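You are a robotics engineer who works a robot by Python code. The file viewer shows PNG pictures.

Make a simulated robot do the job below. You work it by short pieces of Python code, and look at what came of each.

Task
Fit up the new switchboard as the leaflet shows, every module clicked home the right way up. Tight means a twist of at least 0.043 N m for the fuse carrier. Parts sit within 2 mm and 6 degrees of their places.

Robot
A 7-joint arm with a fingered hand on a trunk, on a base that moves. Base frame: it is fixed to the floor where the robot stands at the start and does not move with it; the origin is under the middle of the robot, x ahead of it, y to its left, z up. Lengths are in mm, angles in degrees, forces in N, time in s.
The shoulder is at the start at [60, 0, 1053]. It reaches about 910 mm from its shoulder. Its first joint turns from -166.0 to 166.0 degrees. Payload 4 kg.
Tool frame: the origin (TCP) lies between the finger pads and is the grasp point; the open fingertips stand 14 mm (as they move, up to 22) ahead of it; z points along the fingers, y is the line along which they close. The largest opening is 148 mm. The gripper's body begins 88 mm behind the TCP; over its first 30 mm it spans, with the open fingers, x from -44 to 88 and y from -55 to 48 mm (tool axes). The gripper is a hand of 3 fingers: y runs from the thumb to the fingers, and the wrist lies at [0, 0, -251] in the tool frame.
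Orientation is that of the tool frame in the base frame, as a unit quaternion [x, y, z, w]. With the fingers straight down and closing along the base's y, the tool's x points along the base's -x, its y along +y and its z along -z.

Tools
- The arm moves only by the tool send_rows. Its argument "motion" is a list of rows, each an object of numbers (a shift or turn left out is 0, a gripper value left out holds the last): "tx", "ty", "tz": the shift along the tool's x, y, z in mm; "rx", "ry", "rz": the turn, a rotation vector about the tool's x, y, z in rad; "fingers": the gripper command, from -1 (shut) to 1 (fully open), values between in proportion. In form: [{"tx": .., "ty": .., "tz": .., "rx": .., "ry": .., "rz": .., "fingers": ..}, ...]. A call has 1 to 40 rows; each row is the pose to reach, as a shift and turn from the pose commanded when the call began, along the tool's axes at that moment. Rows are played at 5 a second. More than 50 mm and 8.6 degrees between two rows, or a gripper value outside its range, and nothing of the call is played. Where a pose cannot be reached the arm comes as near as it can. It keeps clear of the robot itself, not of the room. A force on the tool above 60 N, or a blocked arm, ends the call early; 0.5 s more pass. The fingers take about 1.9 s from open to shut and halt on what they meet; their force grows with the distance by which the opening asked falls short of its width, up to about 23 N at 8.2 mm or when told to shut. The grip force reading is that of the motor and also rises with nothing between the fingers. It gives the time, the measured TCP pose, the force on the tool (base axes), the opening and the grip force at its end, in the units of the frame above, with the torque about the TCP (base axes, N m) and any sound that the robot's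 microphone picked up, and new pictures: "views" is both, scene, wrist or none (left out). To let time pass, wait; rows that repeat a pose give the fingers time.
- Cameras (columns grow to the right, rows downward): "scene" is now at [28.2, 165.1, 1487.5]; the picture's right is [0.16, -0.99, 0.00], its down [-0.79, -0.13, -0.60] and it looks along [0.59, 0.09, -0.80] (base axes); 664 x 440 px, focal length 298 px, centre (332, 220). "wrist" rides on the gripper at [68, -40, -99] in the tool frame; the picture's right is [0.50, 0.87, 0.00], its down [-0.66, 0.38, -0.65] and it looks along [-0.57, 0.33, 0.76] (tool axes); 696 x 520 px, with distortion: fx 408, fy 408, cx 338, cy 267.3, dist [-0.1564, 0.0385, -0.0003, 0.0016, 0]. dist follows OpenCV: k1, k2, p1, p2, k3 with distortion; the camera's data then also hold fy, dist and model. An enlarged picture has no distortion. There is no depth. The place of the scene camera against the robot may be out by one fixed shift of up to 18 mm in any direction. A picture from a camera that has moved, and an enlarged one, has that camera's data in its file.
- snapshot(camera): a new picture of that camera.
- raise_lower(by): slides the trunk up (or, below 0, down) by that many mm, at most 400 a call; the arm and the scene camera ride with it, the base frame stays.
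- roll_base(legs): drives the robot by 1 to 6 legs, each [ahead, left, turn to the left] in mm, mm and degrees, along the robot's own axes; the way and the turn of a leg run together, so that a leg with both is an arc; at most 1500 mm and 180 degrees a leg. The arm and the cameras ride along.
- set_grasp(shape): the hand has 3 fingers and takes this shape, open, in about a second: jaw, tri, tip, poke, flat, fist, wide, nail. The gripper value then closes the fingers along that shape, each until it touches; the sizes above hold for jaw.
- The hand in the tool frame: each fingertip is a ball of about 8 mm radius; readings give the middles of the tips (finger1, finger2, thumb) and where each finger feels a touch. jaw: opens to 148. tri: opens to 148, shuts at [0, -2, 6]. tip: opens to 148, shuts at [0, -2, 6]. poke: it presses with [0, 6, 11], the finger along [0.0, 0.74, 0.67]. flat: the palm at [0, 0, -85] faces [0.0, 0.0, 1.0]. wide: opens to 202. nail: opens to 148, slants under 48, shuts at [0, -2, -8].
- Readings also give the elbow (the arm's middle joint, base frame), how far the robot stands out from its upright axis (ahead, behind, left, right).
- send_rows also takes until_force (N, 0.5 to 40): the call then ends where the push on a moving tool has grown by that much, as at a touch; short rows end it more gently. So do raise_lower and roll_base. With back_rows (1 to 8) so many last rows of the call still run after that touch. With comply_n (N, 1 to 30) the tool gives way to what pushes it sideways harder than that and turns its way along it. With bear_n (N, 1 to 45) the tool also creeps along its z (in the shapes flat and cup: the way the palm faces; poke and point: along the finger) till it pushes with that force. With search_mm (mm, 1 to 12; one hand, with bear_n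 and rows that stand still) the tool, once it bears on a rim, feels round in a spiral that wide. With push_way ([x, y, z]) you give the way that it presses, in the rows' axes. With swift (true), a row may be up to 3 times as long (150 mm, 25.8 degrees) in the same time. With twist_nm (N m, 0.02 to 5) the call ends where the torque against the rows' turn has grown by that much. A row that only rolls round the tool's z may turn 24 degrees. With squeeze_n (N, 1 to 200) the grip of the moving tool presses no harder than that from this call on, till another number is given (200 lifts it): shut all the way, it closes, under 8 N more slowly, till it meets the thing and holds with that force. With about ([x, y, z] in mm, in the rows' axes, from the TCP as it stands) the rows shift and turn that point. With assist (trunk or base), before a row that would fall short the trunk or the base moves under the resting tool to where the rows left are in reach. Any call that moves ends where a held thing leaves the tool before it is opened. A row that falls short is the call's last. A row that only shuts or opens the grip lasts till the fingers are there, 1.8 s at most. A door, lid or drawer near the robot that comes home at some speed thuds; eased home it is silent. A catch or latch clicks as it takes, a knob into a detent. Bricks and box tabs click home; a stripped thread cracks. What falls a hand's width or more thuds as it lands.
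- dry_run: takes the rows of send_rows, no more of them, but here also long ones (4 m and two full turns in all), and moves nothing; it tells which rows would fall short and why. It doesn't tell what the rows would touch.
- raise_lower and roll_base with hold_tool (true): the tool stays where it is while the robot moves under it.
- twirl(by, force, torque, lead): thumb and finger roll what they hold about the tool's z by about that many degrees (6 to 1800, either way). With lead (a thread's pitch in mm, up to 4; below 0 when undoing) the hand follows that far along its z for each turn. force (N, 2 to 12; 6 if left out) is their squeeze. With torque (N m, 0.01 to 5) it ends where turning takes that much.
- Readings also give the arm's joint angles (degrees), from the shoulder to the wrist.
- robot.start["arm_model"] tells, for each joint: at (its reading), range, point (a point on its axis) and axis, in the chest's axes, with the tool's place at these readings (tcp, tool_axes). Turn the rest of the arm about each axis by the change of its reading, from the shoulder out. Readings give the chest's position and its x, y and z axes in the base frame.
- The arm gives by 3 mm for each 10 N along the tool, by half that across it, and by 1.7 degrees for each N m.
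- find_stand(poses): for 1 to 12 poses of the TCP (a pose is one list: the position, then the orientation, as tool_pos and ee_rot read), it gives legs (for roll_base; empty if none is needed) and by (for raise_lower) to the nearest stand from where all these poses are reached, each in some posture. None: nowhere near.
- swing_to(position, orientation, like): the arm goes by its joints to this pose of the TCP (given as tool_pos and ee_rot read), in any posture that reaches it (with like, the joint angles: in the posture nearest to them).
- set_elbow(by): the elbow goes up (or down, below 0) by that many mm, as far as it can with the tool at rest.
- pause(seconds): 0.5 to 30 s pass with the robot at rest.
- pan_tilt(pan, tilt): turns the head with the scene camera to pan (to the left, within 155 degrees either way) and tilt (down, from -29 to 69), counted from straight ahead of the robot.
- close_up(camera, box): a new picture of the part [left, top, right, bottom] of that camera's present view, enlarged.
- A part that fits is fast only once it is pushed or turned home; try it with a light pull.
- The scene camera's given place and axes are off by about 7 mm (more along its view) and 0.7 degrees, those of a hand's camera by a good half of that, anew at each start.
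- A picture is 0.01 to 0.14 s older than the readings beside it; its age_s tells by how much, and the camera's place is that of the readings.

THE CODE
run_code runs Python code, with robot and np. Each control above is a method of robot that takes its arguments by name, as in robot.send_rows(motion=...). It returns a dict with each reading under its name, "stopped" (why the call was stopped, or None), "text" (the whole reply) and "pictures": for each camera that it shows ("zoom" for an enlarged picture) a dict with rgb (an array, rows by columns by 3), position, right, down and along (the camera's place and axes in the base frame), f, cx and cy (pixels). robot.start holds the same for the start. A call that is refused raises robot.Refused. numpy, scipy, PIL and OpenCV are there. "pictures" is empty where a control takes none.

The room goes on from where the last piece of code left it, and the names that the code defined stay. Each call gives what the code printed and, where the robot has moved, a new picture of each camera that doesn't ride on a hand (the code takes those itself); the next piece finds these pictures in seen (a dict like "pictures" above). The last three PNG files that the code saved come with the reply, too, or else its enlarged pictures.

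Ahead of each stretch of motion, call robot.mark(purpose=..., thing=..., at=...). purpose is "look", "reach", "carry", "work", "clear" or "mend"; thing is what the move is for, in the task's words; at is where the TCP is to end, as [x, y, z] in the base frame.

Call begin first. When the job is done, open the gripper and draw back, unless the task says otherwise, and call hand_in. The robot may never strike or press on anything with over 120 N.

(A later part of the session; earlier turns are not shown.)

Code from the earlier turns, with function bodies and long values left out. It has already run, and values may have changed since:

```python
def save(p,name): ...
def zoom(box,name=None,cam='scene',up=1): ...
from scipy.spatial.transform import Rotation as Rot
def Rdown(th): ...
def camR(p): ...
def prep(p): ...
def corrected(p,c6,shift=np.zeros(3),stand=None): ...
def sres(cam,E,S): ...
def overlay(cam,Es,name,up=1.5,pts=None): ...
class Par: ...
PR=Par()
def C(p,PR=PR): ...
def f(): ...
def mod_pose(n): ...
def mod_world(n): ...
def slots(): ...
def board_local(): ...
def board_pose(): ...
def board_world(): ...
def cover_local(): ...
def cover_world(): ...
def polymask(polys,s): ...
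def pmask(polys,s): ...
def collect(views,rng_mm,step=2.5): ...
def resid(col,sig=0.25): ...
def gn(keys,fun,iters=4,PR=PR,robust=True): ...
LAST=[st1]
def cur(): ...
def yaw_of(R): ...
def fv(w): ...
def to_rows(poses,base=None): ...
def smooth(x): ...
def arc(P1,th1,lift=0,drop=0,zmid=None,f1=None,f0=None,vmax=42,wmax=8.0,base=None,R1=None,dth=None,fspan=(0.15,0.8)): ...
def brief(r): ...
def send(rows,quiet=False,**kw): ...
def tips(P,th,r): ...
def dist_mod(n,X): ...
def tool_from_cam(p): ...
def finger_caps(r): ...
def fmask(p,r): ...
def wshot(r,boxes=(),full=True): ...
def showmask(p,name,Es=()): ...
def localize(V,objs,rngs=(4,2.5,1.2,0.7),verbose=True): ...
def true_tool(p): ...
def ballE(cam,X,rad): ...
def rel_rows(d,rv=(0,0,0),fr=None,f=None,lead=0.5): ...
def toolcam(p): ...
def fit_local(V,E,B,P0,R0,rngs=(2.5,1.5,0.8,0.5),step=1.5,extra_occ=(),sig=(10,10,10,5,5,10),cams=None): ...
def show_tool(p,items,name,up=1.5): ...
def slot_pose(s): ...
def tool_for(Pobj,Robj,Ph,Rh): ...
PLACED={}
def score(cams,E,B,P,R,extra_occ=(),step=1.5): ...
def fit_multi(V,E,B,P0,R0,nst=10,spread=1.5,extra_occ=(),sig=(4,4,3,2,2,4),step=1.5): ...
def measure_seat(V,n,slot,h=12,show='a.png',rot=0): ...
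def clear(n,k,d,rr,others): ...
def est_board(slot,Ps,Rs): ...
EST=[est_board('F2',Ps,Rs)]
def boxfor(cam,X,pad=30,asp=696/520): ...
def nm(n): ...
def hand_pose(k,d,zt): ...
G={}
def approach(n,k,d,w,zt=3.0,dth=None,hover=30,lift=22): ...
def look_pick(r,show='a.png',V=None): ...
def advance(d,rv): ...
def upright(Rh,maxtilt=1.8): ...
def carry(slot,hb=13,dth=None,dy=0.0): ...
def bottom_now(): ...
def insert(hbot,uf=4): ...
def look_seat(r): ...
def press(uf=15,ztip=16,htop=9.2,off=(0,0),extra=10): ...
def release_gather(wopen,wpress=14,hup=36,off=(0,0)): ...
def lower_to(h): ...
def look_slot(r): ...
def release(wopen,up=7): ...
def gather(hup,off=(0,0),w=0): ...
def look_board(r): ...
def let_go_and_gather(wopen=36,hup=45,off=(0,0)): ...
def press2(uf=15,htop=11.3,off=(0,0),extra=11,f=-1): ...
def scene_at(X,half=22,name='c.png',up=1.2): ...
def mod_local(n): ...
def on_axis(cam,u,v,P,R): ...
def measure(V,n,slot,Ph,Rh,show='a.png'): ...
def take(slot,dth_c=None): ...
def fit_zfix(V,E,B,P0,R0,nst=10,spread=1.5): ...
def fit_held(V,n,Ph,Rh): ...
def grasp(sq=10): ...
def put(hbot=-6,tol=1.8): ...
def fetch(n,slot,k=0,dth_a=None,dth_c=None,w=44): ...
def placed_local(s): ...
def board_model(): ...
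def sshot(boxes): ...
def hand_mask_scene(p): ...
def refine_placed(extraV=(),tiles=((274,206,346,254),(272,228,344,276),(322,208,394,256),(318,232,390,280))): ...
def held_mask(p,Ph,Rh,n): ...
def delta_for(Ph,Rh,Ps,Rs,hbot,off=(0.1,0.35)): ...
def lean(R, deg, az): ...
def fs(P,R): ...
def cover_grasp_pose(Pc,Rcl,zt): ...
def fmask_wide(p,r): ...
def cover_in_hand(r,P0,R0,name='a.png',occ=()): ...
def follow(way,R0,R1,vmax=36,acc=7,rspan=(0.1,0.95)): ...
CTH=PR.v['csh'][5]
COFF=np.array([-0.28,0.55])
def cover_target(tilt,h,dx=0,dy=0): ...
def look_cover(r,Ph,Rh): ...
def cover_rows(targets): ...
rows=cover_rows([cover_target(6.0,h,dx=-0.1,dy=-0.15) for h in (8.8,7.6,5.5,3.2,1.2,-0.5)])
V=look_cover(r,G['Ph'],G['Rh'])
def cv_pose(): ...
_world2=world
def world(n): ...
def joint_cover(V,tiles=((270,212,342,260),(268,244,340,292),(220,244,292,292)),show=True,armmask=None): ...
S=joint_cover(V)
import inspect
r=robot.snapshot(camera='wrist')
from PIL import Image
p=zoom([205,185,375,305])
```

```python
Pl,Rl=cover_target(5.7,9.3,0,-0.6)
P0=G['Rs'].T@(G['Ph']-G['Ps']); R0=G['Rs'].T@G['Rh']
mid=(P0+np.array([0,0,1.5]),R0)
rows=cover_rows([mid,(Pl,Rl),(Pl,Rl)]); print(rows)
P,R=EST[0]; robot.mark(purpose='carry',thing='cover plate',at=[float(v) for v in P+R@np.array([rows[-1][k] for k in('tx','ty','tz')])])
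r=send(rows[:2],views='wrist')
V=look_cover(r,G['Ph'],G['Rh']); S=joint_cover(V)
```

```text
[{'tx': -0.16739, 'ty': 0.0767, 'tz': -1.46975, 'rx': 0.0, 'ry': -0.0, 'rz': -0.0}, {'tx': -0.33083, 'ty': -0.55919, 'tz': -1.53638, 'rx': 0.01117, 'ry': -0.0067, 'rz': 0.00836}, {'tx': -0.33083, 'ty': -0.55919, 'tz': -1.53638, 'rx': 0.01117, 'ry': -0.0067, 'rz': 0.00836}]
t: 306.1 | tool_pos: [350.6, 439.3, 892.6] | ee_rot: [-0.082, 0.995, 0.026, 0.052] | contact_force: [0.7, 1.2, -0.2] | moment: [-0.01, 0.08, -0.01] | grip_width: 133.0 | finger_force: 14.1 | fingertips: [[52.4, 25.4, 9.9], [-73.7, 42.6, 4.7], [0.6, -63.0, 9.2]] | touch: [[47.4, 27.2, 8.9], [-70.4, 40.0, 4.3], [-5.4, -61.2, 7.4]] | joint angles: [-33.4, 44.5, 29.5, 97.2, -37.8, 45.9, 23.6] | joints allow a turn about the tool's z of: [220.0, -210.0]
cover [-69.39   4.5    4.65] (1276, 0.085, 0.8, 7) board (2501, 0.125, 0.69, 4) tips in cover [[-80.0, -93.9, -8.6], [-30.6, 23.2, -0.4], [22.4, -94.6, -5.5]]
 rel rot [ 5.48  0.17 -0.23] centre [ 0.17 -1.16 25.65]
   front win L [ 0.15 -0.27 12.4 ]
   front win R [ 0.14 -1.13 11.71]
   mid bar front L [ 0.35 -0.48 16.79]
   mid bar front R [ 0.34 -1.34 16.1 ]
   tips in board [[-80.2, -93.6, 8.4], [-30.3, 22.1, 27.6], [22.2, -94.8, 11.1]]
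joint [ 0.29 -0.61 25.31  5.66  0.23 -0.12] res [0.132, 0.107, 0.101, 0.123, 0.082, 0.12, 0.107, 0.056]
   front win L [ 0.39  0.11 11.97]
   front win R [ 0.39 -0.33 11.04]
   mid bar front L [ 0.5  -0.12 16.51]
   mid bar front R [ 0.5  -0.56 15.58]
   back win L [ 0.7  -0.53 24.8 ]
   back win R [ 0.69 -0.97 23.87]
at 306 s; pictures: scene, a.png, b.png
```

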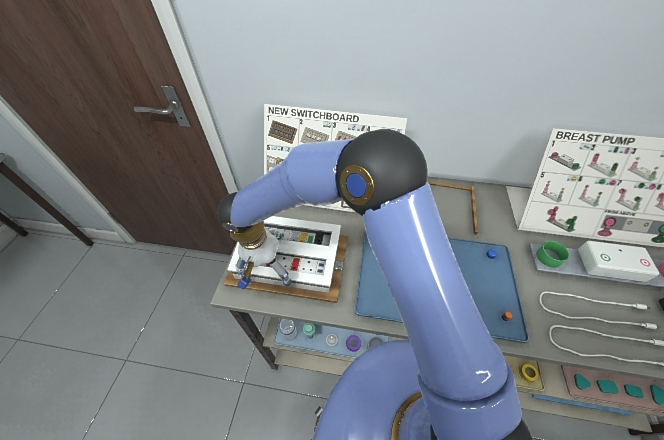

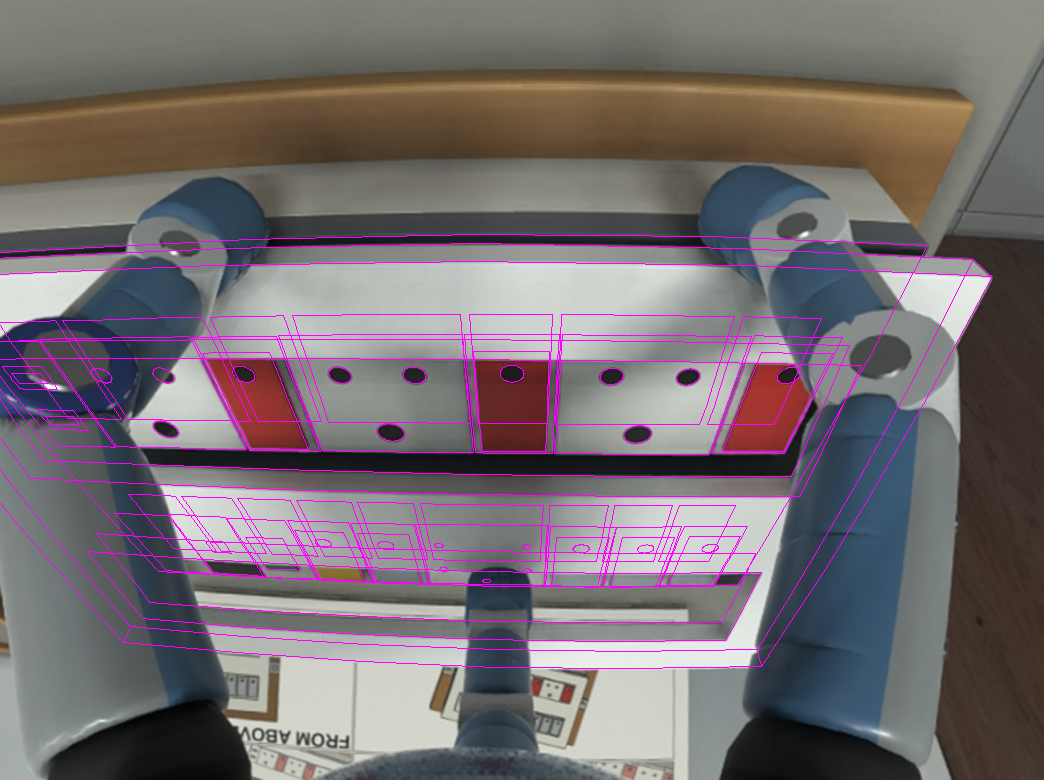

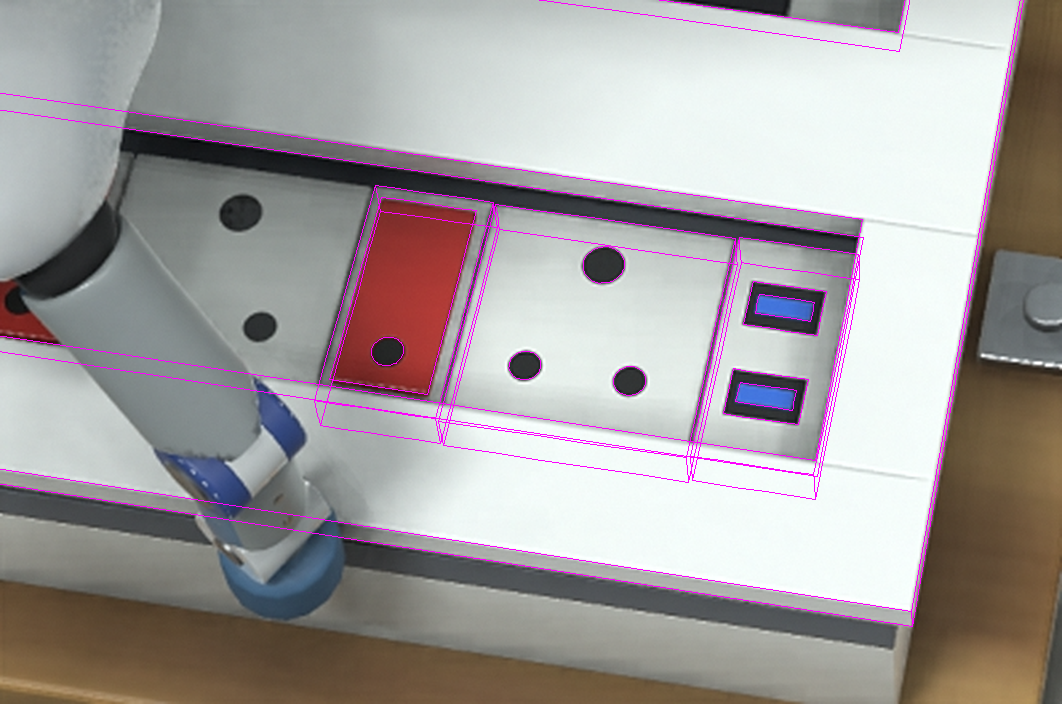

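```python
tg=[cover_target(5.7,h,0.1,dy) for h,dy in ((8.2,-0.6),(6.6,-0.7),(5.0,-0.7),(3.6,-0.6))]
rows=cover_rows(tg); print(rows)
P,R=EST[0]; robot.mark(purpose='carry',thing='cover plate',at=[float(v) for v in P+R@np.array([rows[-1][k] for k in('tx','ty','tz')])])
r=send(rows,views='wrist',until_force=4)
V=look_cover(r,G['Ph'],G['Rh']); S=joint_cover(V)
```

```text
[{'tx': 0.80766, 'ty': -0.04481, 'tz': 1.31007, 'rx': 0.00294, 'ry': -0.00258, 'rz': -0.00238}, {'tx': 1.06282, 'ty': -0.15875, 'tz': 2.88872, 'rx': 0.00294, 'ry': -0.00258, 'rz': -0.00238}, {'tx': 1.23283, 'ty': -0.22143, 'tz': 4.47851, 'rx': 0.00294, 'ry': -0.00258, 'rz': -0.00238}, {'tx': 1.29646, 'ty': -0.22501, 'tz': 5.88069, 'rx': 0.00294, 'ry': -0.00258, 'rz': -0.00238}]
t: 307.4 | tool_pos: [348.9, 438.7, 885.3] | ee_rot: [-0.083, 0.995, 0.025, 0.056] | contact_force: [-0.7, 0.8, -0.2] | moment: [0.03, 0.05, 0.06] | grip_width: 132.2 | finger_force: 14.0 | fingertips: [[52.1, 25.7, 9.9], [-75.0, 42.0, 4.2], [0.6, -63.0, 9.2]] | touch: [[46.8, 29.1, 9.6], [-70.9, 39.1, 3.2], [-5.9, -62.3, 6.7]] | joint angles: [-34.3, 45.0, 28.7, 97.5, -38.7, 45.2, 24.6] | joints allow a turn about the tool's z of: [220.0, -210.0]
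cover [-69.88   3.88   4.5 ] (1260, 0.106, 0.74, 7) board (2484, 0.122, 0.69, 5) tips in cover [[-80.0, -94.3, -9.2], [-30.4, 23.6, -0.2], [22.5, -94.5, -5.6]]
 rel rot [ 5.9   0.14 -0.59] centre [ 1.15 -1.89 20.06]
   front win L [ 0.74 -0.19  6.33]
   front win R [ 0.72 -2.48  5.67]
   mid bar front L [ 1.22 -0.44 11.06]
   mid bar front R [ 1.21 -2.72 10.4 ]
   tips in board [[-79.9, -94.0, 1.4], [-29.0, 21.9, 22.4], [22.6, -95.5, 4.7]]
joint [ 1.23 -1.42 19.77  6.1   0.19 -0.53] res [0.129, 0.097, 0.093, 0.119, 0.076, 0.142, 0.128, 0.105]
   front win L [0.88 0.21 5.92]
   front win R [ 0.87 -1.83  5.04]
   mid bar front L [ 1.32 -0.06 10.81]
   mid bar front R [ 1.3  -2.09  9.93]
   back win L [ 2.1  -0.53 19.74]
   back win R [ 2.09 -2.57 18.86]
at 307 s; pictures: scene, a.png, b.png
```

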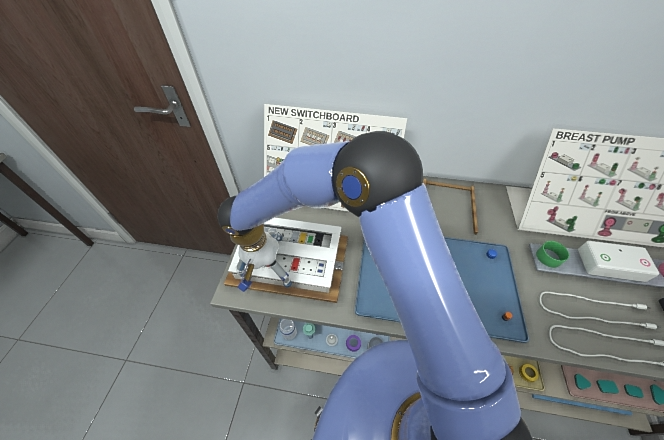

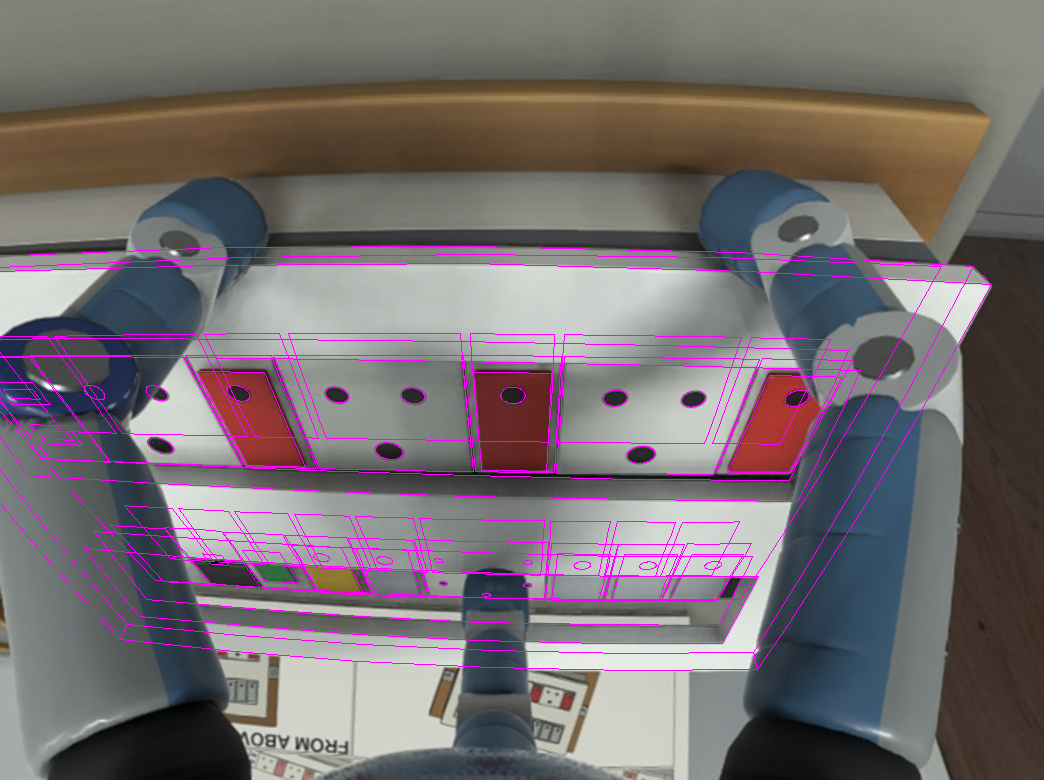

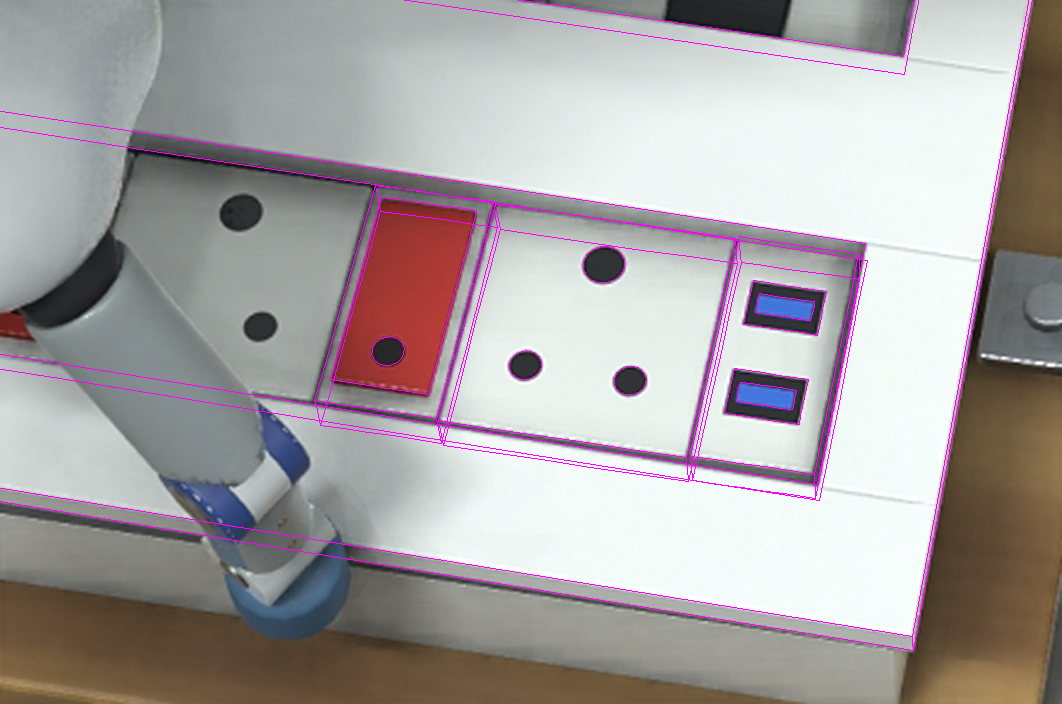

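```python
tg=[cover_target(6.0,3.5,0.0,0.35)]
rows=cover_rows(tg); print(rows)
half={k:v/2 for k,v in rows[0].items()}
P,R=EST[0]; robot.mark(purpose='carry',thing='cover plate',at=[float(v) for v in P+R@np.array([rows[-1][k] for k in('tx','ty','tz')])])
r=send([half]+rows,views='wrist',until_force=6)
V=look_cover(r,G['Ph'],G['Rh']); S=joint_cover(V)
```

```text
[{'tx': -0.28884, 'ty': 1.25868, 'tz': 0.04176, 'rx': 0.00315, 'ry': -0.00011, 'rz': -0.00944}]
t: 308.4 | tool_pos: [349.0, 440.2, 886.5] | ee_rot: [-0.088, 0.994, 0.022, 0.056] | contact_force: [-0.3, -0.7, -0.7] | moment: [-0.06, 0.07, -0.03] | grip_width: 132.1 | finger_force: 14.4 | fingertips: [[52.2, 25.6, 9.2], [-75.4, 42.1, 3.7], [0.6, -63.0, 9.2]] | touch: [[46.1, 28.7, 8.4], [-71.9, 39.6, 4.3], [-5.4, -61.4, 7.0]] | joint angles: [-34.3, 45.3, 28.9, 96.9, -38.5, 45.9, 23.8] | joints allow a turn about the tool's z of: [220.0, -210.0]
cover [-70.09   3.57   4.49] (1266, 0.103, 0.74, 7) board (2504, 0.12, 0.69, 7) tips in cover [[-80.2, -94.7, -8.8], [-30.7, 23.9, 0.3], [22.3, -94.4, -5.7]]
 rel rot [ 5.6  -0.12 -0.19] centre [ 0.09 -1.55 19.76]
   front win L [ 0.17 -0.68  5.8 ]
   front win R [ 0.19 -1.45  6.23]
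   mid bar front L [ 0.32 -0.9  10.3 ]
   mid bar front R [ 0.34 -1.67 10.73]
   tips in board [[-80.3, -94.6, 1.6], [-30.5, 22.3, 22.3], [22.1, -95.1, 4.9]]
joint [ 0.01 -0.98 19.43  5.8  -0.1  -0.11] res [0.134, 0.102, 0.1, 0.119, 0.083, 0.131, 0.117, 0.073]
   front win L [ 0.18 -0.22  5.3 ]
   front win R [ 0.18 -0.66  5.65]
   mid bar front L [ 0.27 -0.46  9.95]
   mid bar front R [ 0.26 -0.9  10.3 ]
   back win L [ 0.41 -0.89 18.44]
   back win R [ 0.41 -1.33 18.79]
at 308 s; pictures: scene, a.png, b.png
```

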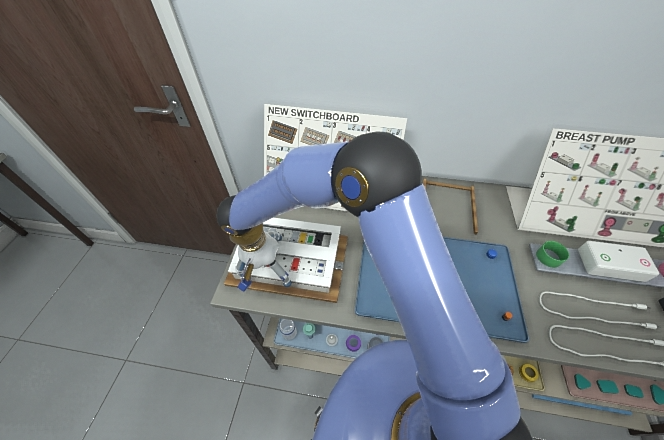

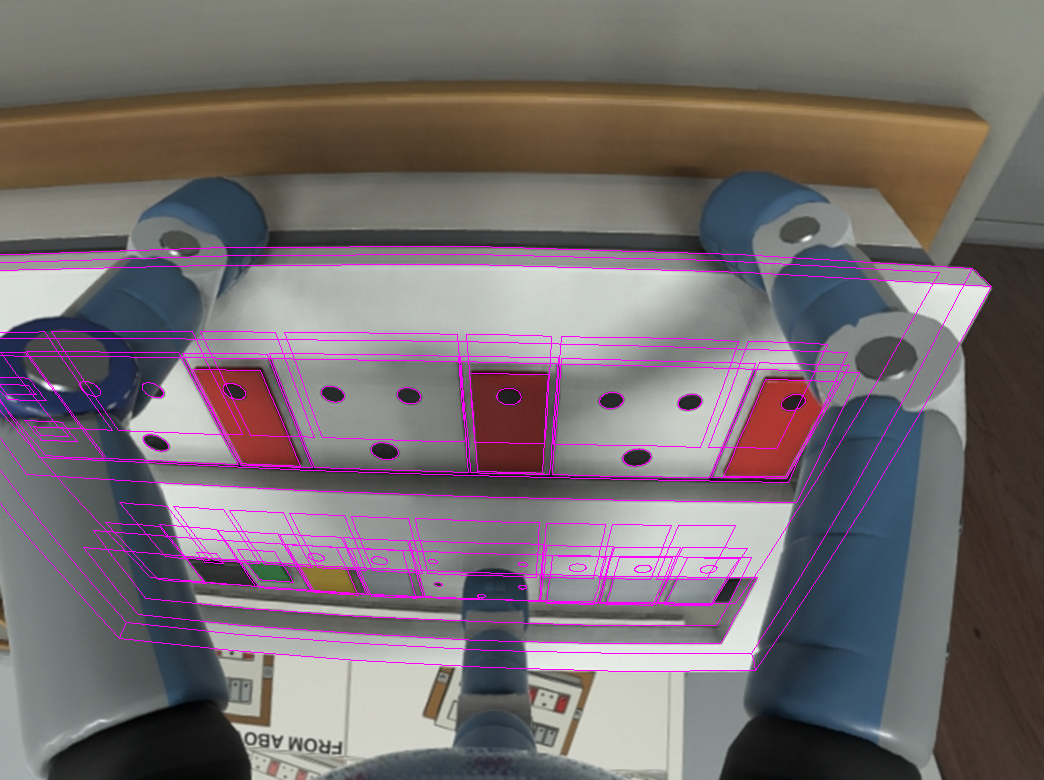

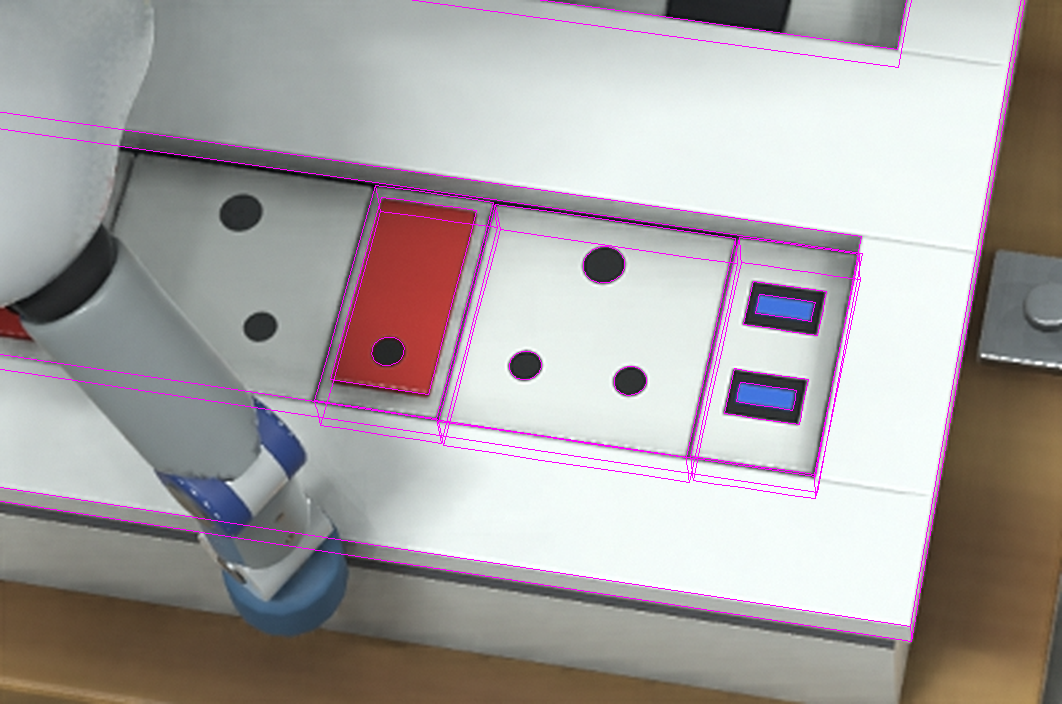

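```python
tg=[cover_target(5.8,h,0.0,dy) for h,dy in ((3.4,0.6),(2.6,0.9),(1.4,0.9),(0.0,0.9))]
rows=cover_rows(tg); print(rows)
P,R=EST[0]; robot.mark(purpose='carry',thing='cover plate',at=[float(v) for v in P+R@np.array([rows[-1][k] for k in('tx','ty','tz')])])
r=send(rows,views='wrist',until_force=6)
V=look_cover(r,G['Ph'],G['Rh']); S=joint_cover(V)
```

```text
[{'tx': -0.75147, 'ty': 0.64222, 'tz': 0.05102, 'rx': -0.00155, 'ry': 0.00087, 'rz': -0.00174}, {'tx': -0.91528, 'ty': 0.76876, 'tz': 0.88, 'rx': -0.00155, 'ry': 0.00087, 'rz': -0.00174}, {'tx': -0.77559, 'ty': 0.73213, 'tz': 2.07133, 'rx': -0.00155, 'ry': 0.00087, 'rz': -0.00174}, {'tx': -0.61261, 'ty': 0.68938, 'tz': 3.46121, 'rx': -0.00155, 'ry': 0.00087, 'rz': -0.00174}]
t: 309.6 | tool_pos: [348.9, 441.9, 883.9] | ee_rot: [-0.088, 0.994, 0.022, 0.055] | contact_force: [-3.0, -2.1, 0.3] | moment: [-0.02, 0.11, 0.04] | grip_width: 132.1 | finger_force: 14.2 | fingertips: [[52.2, 25.6, 9.2], [-74.8, 41.7, 3.8], [0.6, -63.0, 9.2]] | touch: [[47.7, 29.3, 8.3], [-71.6, 38.3, 3.5], [-5.1, -61.0, 7.8]] | joint angles: [-34.3, 45.7, 28.8, 96.6, -38.6, 45.7, 23.6] | joints allow a turn about the tool's z of: [220.0, -210.0]
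cover [-69.91   3.57   4.54] (1223, 0.089, 0.74, 7) board (2541, 0.116, 0.69, 6) tips in cover [[-80.3, -94.3, -9.3], [-30.5, 23.4, 0.2], [22.2, -94.3, -5.9]]
 rel rot [5.32 0.24 0.08] centre [-0.71 -0.61 17.71]
   front win L [-0.39 -0.37  4.77]
   front win R [-0.38 -0.02  3.83]
   mid bar front L [-0.44 -0.56  9.03]
   mid bar front R [-0.43 -0.22  8.09]
   tips in board [[-80.9, -93.7, 0.1], [-31.2, 22.6, 20.2], [21.6, -94.0, 3.0]]
joint [-0.76 -0.01 17.33  5.54  0.27  0.15] res [0.134, 0.097, 0.087, 0.114, 0.085, 0.147, 0.13, 0.102]
   front win L [-0.36  0.14  4.19]
   front win R [-0.36  0.79  3.14]
   mid bar front L [-0.47 -0.08  8.63]
   mid bar front R [-0.48  0.57  7.58]
   back win L [-0.67 -0.47 16.74]
   back win R [-0.68  0.18 15.69]
at 310 s; pictures: scene, a.png, b.png
```

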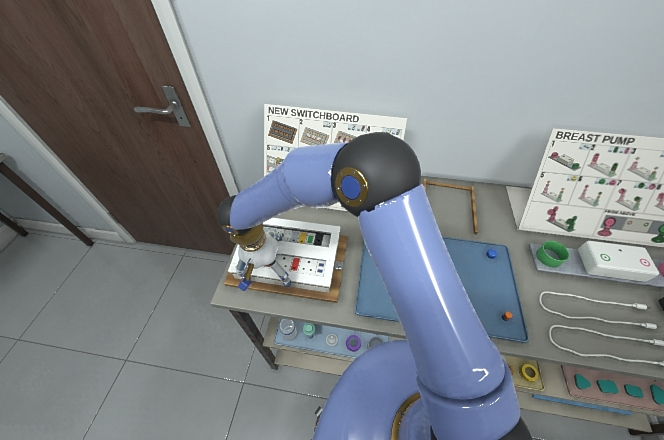

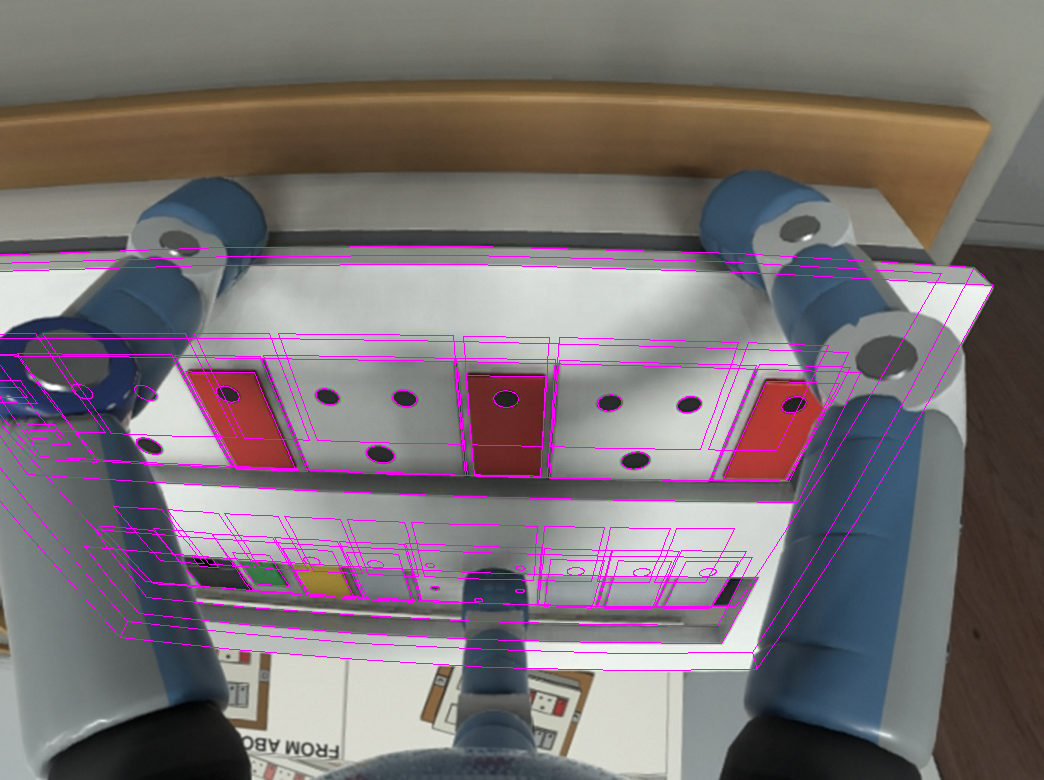

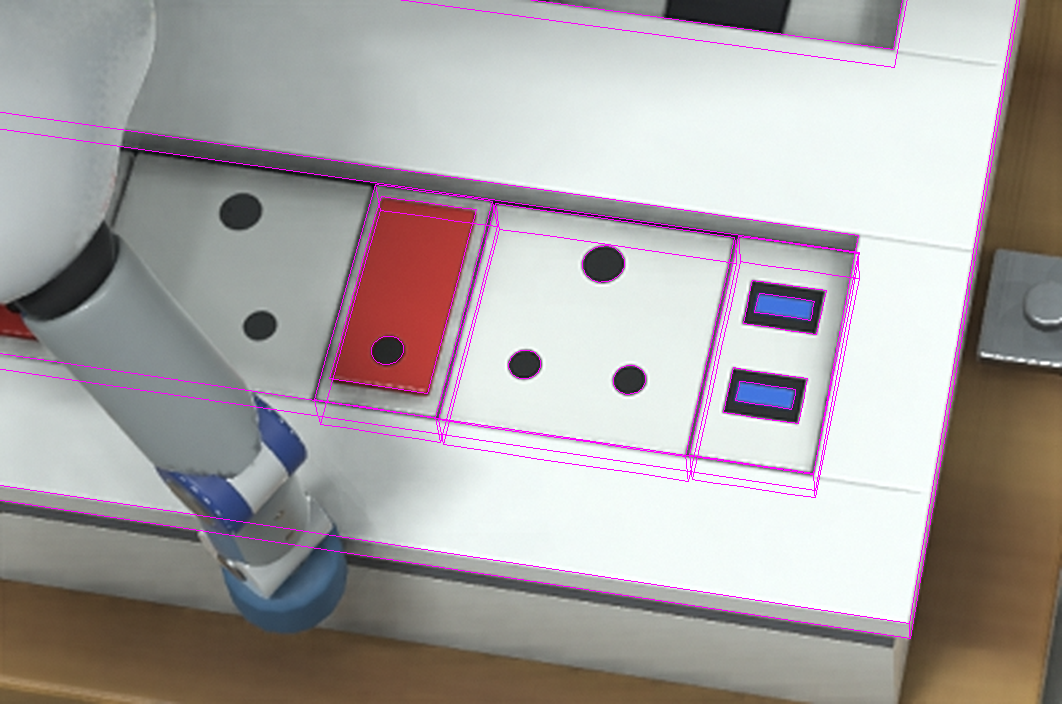

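```python
P,R=EST[0]; robot.mark(purpose='clear',thing='cover plate',at=[float(v) for v in P])
d=R.T@np.array([0,0,-0.8])
rows=[dict(tx=float(d[0]),ty=float(d[1]),tz=float(d[2])),dict(tx=float(d[0]),ty=float(d[1]),tz=float(d[2]),fingers=0.615)]
r=send(rows,views='wrist')
Image.fromarray(r['pictures']['wrist']['rgb']).resize((1044,780),Image.LANCZOS).save('a.png')
p=zoom([215,200,355,300]); Image.fromarray(p['rgb']).resize((1232,880),Image.LANCZOS).save('b.png')
```

```text
t: 311.6 | tool_pos: [351.2, 441.9, 884.6] | ee_rot: [-0.088, 0.994, 0.022, 0.055] | contact_force: [-0.6, -0.6, 0.1] | moment: [0.0, -0.05, 0.01] | grip_width: 162.9 | finger_force: 0.1 | fingertips: [[76.5, 45.3, 2.4], [-79.9, 46.0, 0.7], [0.2, -88.6, 1.7]] | joint angles: [-34.3, 46.0, 28.7, 96.4, -38.6, 45.7, 23.5] | joints allow a turn about the tool's z of: [220.0, -210.0]
at 312 s; pictures: scene, a.png, b.png
```

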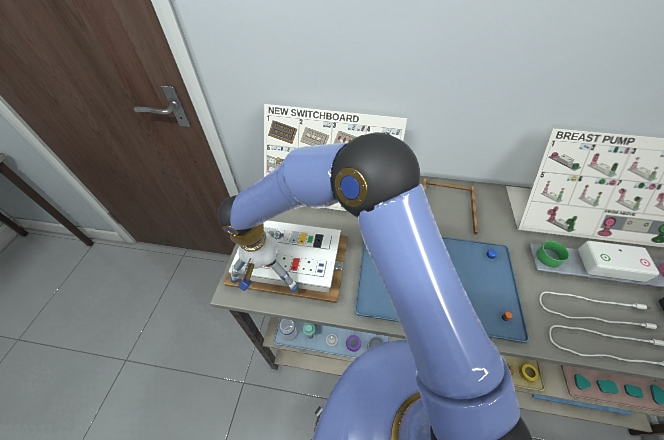

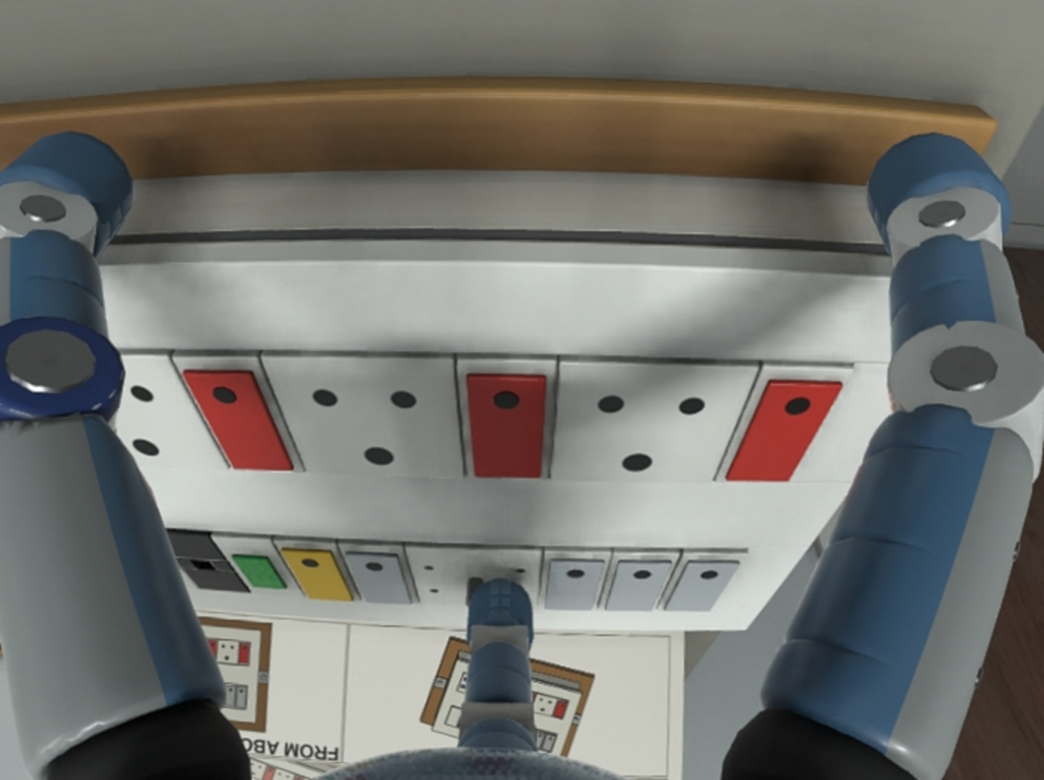

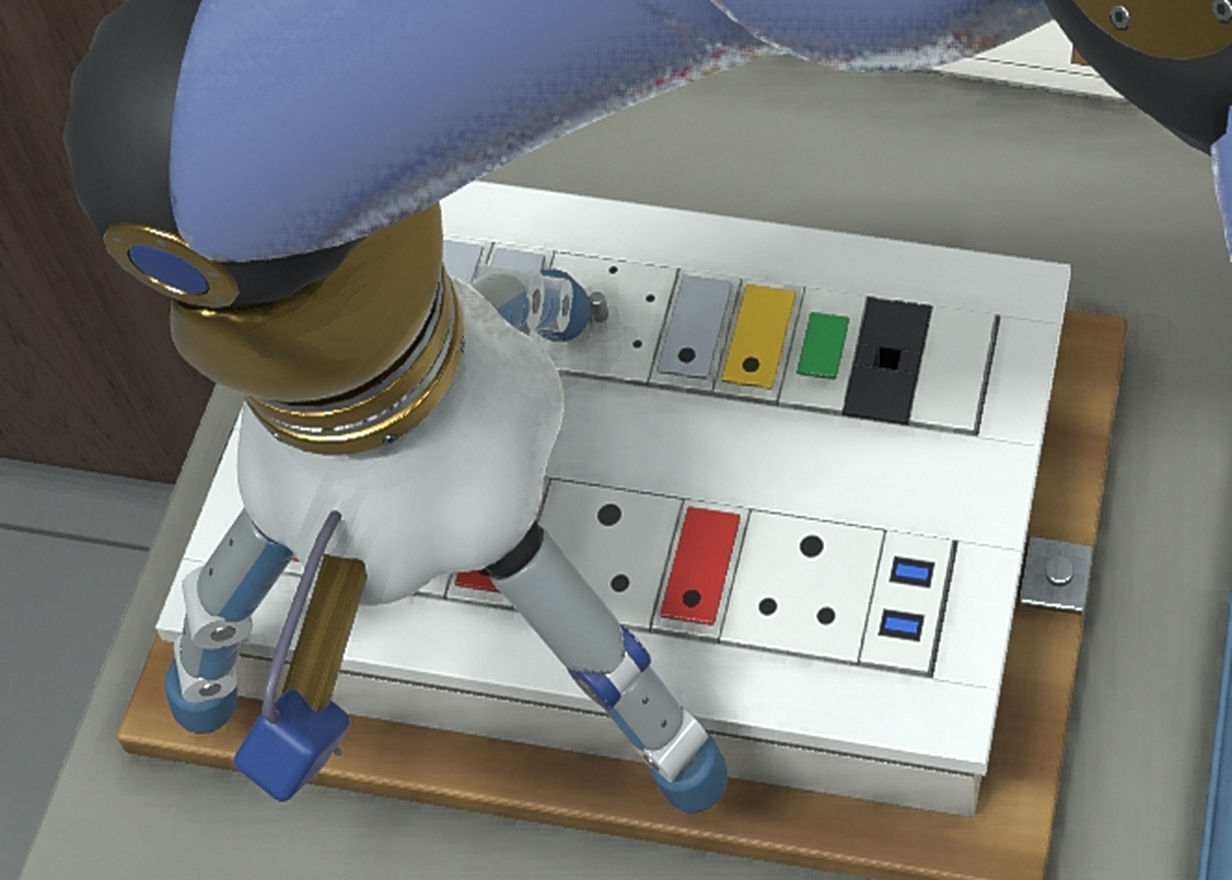

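```python
G['Ph']=G['Ps']+G['Rs']@np.array([COFF[0],COFF[1],CTH+0.7]); G['Rh']=G['Rs'].copy()
V=look_cover(r,G['Ph'],G['Rh']); S=joint_cover(V,tiles=((270,222,342,270),(268,244,340,292),(220,244,292,292)))
print(EST[0]); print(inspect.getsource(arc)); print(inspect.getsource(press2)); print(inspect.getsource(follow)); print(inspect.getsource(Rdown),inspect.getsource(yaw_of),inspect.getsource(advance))
```

```text
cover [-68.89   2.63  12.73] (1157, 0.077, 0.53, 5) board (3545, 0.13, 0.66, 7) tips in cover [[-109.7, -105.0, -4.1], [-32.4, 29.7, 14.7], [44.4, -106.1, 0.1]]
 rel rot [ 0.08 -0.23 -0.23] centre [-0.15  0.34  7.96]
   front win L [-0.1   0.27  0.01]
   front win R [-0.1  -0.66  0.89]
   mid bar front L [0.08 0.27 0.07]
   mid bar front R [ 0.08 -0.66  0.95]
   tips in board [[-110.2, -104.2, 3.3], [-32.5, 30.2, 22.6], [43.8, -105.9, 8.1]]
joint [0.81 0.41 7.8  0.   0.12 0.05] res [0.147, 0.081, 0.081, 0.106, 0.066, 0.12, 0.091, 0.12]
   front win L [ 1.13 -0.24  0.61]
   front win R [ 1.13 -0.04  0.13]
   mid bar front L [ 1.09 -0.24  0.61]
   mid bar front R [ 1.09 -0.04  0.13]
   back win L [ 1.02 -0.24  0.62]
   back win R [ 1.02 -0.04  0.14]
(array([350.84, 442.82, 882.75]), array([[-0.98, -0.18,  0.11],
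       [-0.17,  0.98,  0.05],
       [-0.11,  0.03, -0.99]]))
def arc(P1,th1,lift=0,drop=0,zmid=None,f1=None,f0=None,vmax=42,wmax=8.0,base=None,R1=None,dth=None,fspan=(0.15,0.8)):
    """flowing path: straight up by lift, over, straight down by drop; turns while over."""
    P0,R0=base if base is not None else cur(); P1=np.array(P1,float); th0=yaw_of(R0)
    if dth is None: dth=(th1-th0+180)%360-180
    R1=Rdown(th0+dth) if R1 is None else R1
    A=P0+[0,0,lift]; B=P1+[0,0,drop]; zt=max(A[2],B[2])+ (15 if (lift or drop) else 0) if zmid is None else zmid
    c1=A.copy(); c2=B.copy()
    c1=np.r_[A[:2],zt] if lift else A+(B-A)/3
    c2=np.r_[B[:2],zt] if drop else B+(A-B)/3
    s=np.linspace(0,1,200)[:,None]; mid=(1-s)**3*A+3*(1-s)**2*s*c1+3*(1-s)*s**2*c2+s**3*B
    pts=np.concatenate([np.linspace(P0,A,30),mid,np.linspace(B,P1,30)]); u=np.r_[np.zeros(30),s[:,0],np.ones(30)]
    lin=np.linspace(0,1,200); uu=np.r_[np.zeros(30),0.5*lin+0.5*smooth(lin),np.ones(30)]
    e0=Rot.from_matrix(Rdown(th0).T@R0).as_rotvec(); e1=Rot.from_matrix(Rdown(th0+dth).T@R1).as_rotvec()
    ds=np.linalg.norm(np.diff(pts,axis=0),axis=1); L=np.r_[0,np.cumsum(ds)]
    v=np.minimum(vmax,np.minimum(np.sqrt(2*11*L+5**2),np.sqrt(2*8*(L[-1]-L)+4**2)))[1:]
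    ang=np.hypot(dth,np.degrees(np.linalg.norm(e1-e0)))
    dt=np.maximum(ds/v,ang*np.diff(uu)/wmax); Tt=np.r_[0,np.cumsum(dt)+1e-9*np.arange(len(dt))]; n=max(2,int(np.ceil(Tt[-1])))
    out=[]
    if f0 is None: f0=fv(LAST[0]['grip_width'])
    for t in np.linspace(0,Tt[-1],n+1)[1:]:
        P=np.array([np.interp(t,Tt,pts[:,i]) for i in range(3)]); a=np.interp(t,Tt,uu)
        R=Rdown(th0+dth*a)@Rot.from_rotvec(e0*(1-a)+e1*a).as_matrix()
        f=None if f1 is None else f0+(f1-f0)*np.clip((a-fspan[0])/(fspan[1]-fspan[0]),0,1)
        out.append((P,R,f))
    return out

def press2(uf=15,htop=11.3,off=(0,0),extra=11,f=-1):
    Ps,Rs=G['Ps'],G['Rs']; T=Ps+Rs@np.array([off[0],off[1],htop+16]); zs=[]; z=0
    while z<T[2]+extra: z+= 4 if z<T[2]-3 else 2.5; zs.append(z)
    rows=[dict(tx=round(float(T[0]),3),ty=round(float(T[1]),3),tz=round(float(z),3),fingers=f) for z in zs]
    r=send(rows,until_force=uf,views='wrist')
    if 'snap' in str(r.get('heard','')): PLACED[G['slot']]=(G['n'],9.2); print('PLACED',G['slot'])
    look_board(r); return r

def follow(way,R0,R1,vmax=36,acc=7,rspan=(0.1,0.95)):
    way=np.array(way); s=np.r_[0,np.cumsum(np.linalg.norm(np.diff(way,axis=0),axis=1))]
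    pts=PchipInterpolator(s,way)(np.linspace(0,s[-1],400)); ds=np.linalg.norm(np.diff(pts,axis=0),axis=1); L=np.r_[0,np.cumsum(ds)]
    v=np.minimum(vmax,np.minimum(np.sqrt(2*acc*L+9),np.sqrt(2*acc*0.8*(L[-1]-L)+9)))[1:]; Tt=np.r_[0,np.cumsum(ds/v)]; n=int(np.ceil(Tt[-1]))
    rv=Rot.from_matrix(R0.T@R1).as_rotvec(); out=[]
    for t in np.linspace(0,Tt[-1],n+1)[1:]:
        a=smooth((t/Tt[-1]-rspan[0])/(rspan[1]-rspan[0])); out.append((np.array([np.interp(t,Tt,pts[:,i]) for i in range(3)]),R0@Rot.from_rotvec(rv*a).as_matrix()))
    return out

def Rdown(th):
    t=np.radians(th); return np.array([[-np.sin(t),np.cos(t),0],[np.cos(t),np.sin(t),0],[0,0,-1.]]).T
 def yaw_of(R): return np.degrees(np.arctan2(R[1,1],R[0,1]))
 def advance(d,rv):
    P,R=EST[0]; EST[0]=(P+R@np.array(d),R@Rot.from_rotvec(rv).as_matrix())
at 312 s; pictures: a.png, b.png
```

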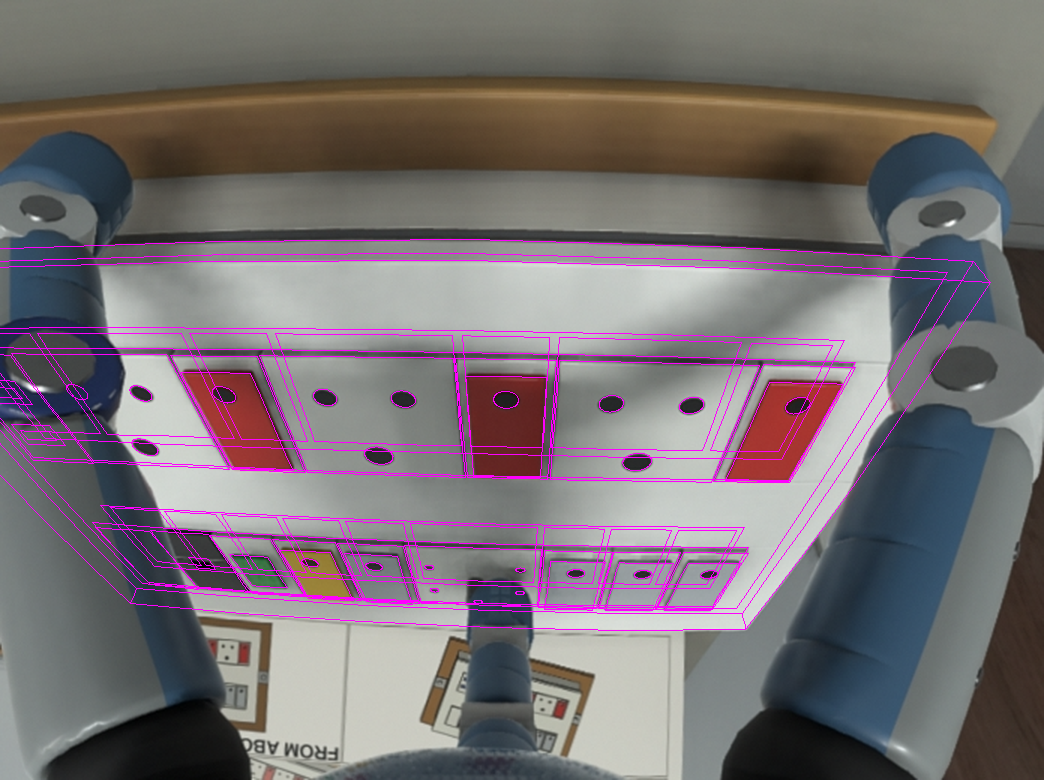

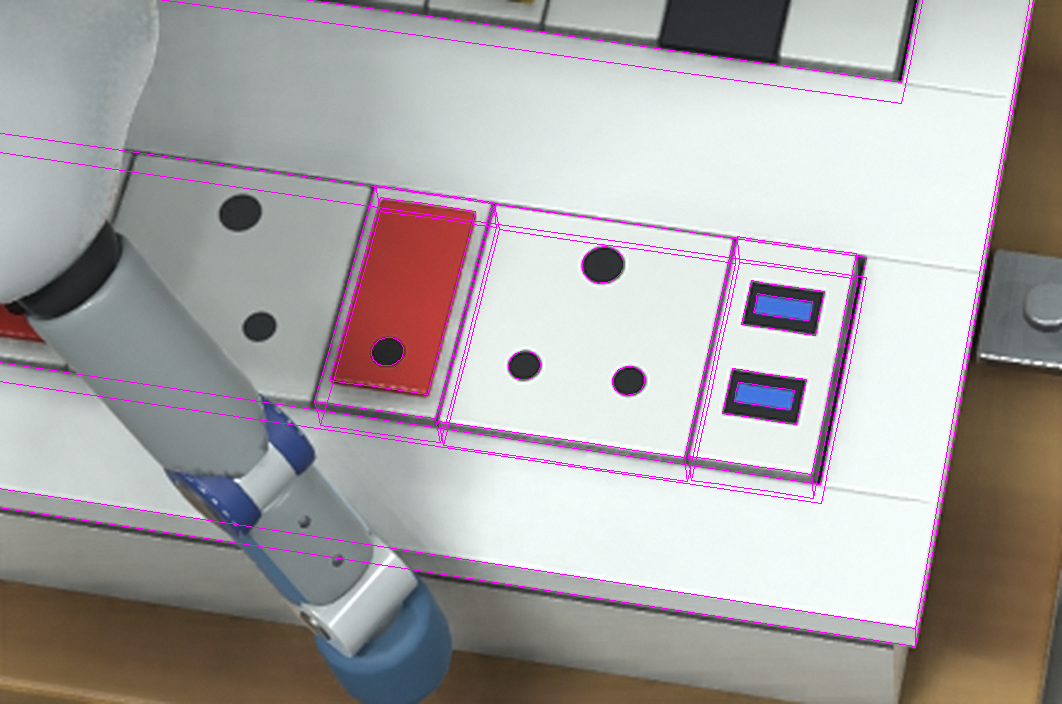

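```python
P,R=EST[0]; Pb,Rb=board_pose()
tgt=Pb+Rb@np.array([0.5,0.4,7.8+16])
P1=P+np.array([0,0,30.])+Rb@np.array([4,10,0]); R1=Rdown(100.2)
path=follow([P,P+[0,0,14],P1],R,R1,rspan=(0.25,1.0)); path=[(a,b,None) for a,b in path]
robot.mark(purpose='clear',thing='cover plate',at=[float(v) for v in P1])
rows=to_rows(path,EST[0]); print(len(rows)); r=send(rows); EST[0]=(P1,R1)
robot.mark(purpose='reach',thing='cover plate',at=[float(v) for v in tgt])
r=robot.set_grasp(shape='tip'); LAST[0]=r; brief(r)
P2=tgt+[0,0,9]
n=9; path=[]
for i in range(1,n+1):
    a=float(smooth(i/n)); path.append((np.r_[P1[:2]+(P2-P1)[:2]*a,P1[2]+(P2[2]-P1[2])*a**3],R1,max(-1,1-2*i/8)))
r=send(to_rows(path,EST[0]),views='wrist'); EST[0]=(P2,R1)
Image.fromarray(r['pictures']['wrist']['rgb']).resize((1044,780),Image.LANCZOS).save('a.png')
print(P2,cur())
```

```text
4
t: 312.9 | tool_pos: [362.3, 445.6, 911.4] | ee_rot: [-0.094, 0.996, 0.002, 0.0] | contact_force: [0.8, 0.3, 0.1] | moment: [0.0, -0.03, 0.03] | grip_width: 162.3 | finger_force: 0.2 | fingertips: [[76.5, 45.3, 2.4], [-78.5, 44.3, 1.8], [0.2, -88.6, 1.7]] | joint angles: [-26.8, 45.8, 34.6, 92.3, -31.4, 51.7, 12.8] | joints allow a turn about the tool's z of: [220.0, -210.0]
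t: 313.8 | tool_pos: [362.2, 445.6, 911.0] | ee_rot: [-0.094, 0.996, 0.002, 0.0] | contact_force: [0.0, 0.1, 0.5] | moment: [0.04, 0.0, 0.0] | grip_width: 147.4 | finger_force: 0.1 | fingertips: [[70.9, 41.8, 4.7], [-71.0, 41.7, 4.8], [-1.2, -82.7, 5.6]] | joint angles: [-26.8, 45.9, 34.5, 92.3, -31.4, 51.7, 12.8]
t: 316.2 | tool_pos: [420.5, 457.5, 902.9] | ee_rot: [-0.094, 0.996, 0.002, 0.0] | contact_force: [0.2, -0.6, -0.4] | moment: [0.01, -0.02, 0.0] | grip_width: 41.2 | finger_force: 0.1 | fingertips: [[21.1, 11.8, 5.7], [-20.7, 12.0, 6.1], [-0.5, -35.7, 5.2]] | joint angles: [-21.8, 48.5, 33.5, 88.8, -31.6, 52.3, 5.7] | joints allow a turn about the tool's z of: [230.0, -200.0]
[419.6  457.35 902.83] (array([420.5, 457.5, 902.9]), array([[-0.98, -0.19, -0.  ],
       [-0.19,  0.98,  0.  ],
       [-0.  ,  0.  , -1.  ]]))
at 316 s; pictures: scene, a.png
```

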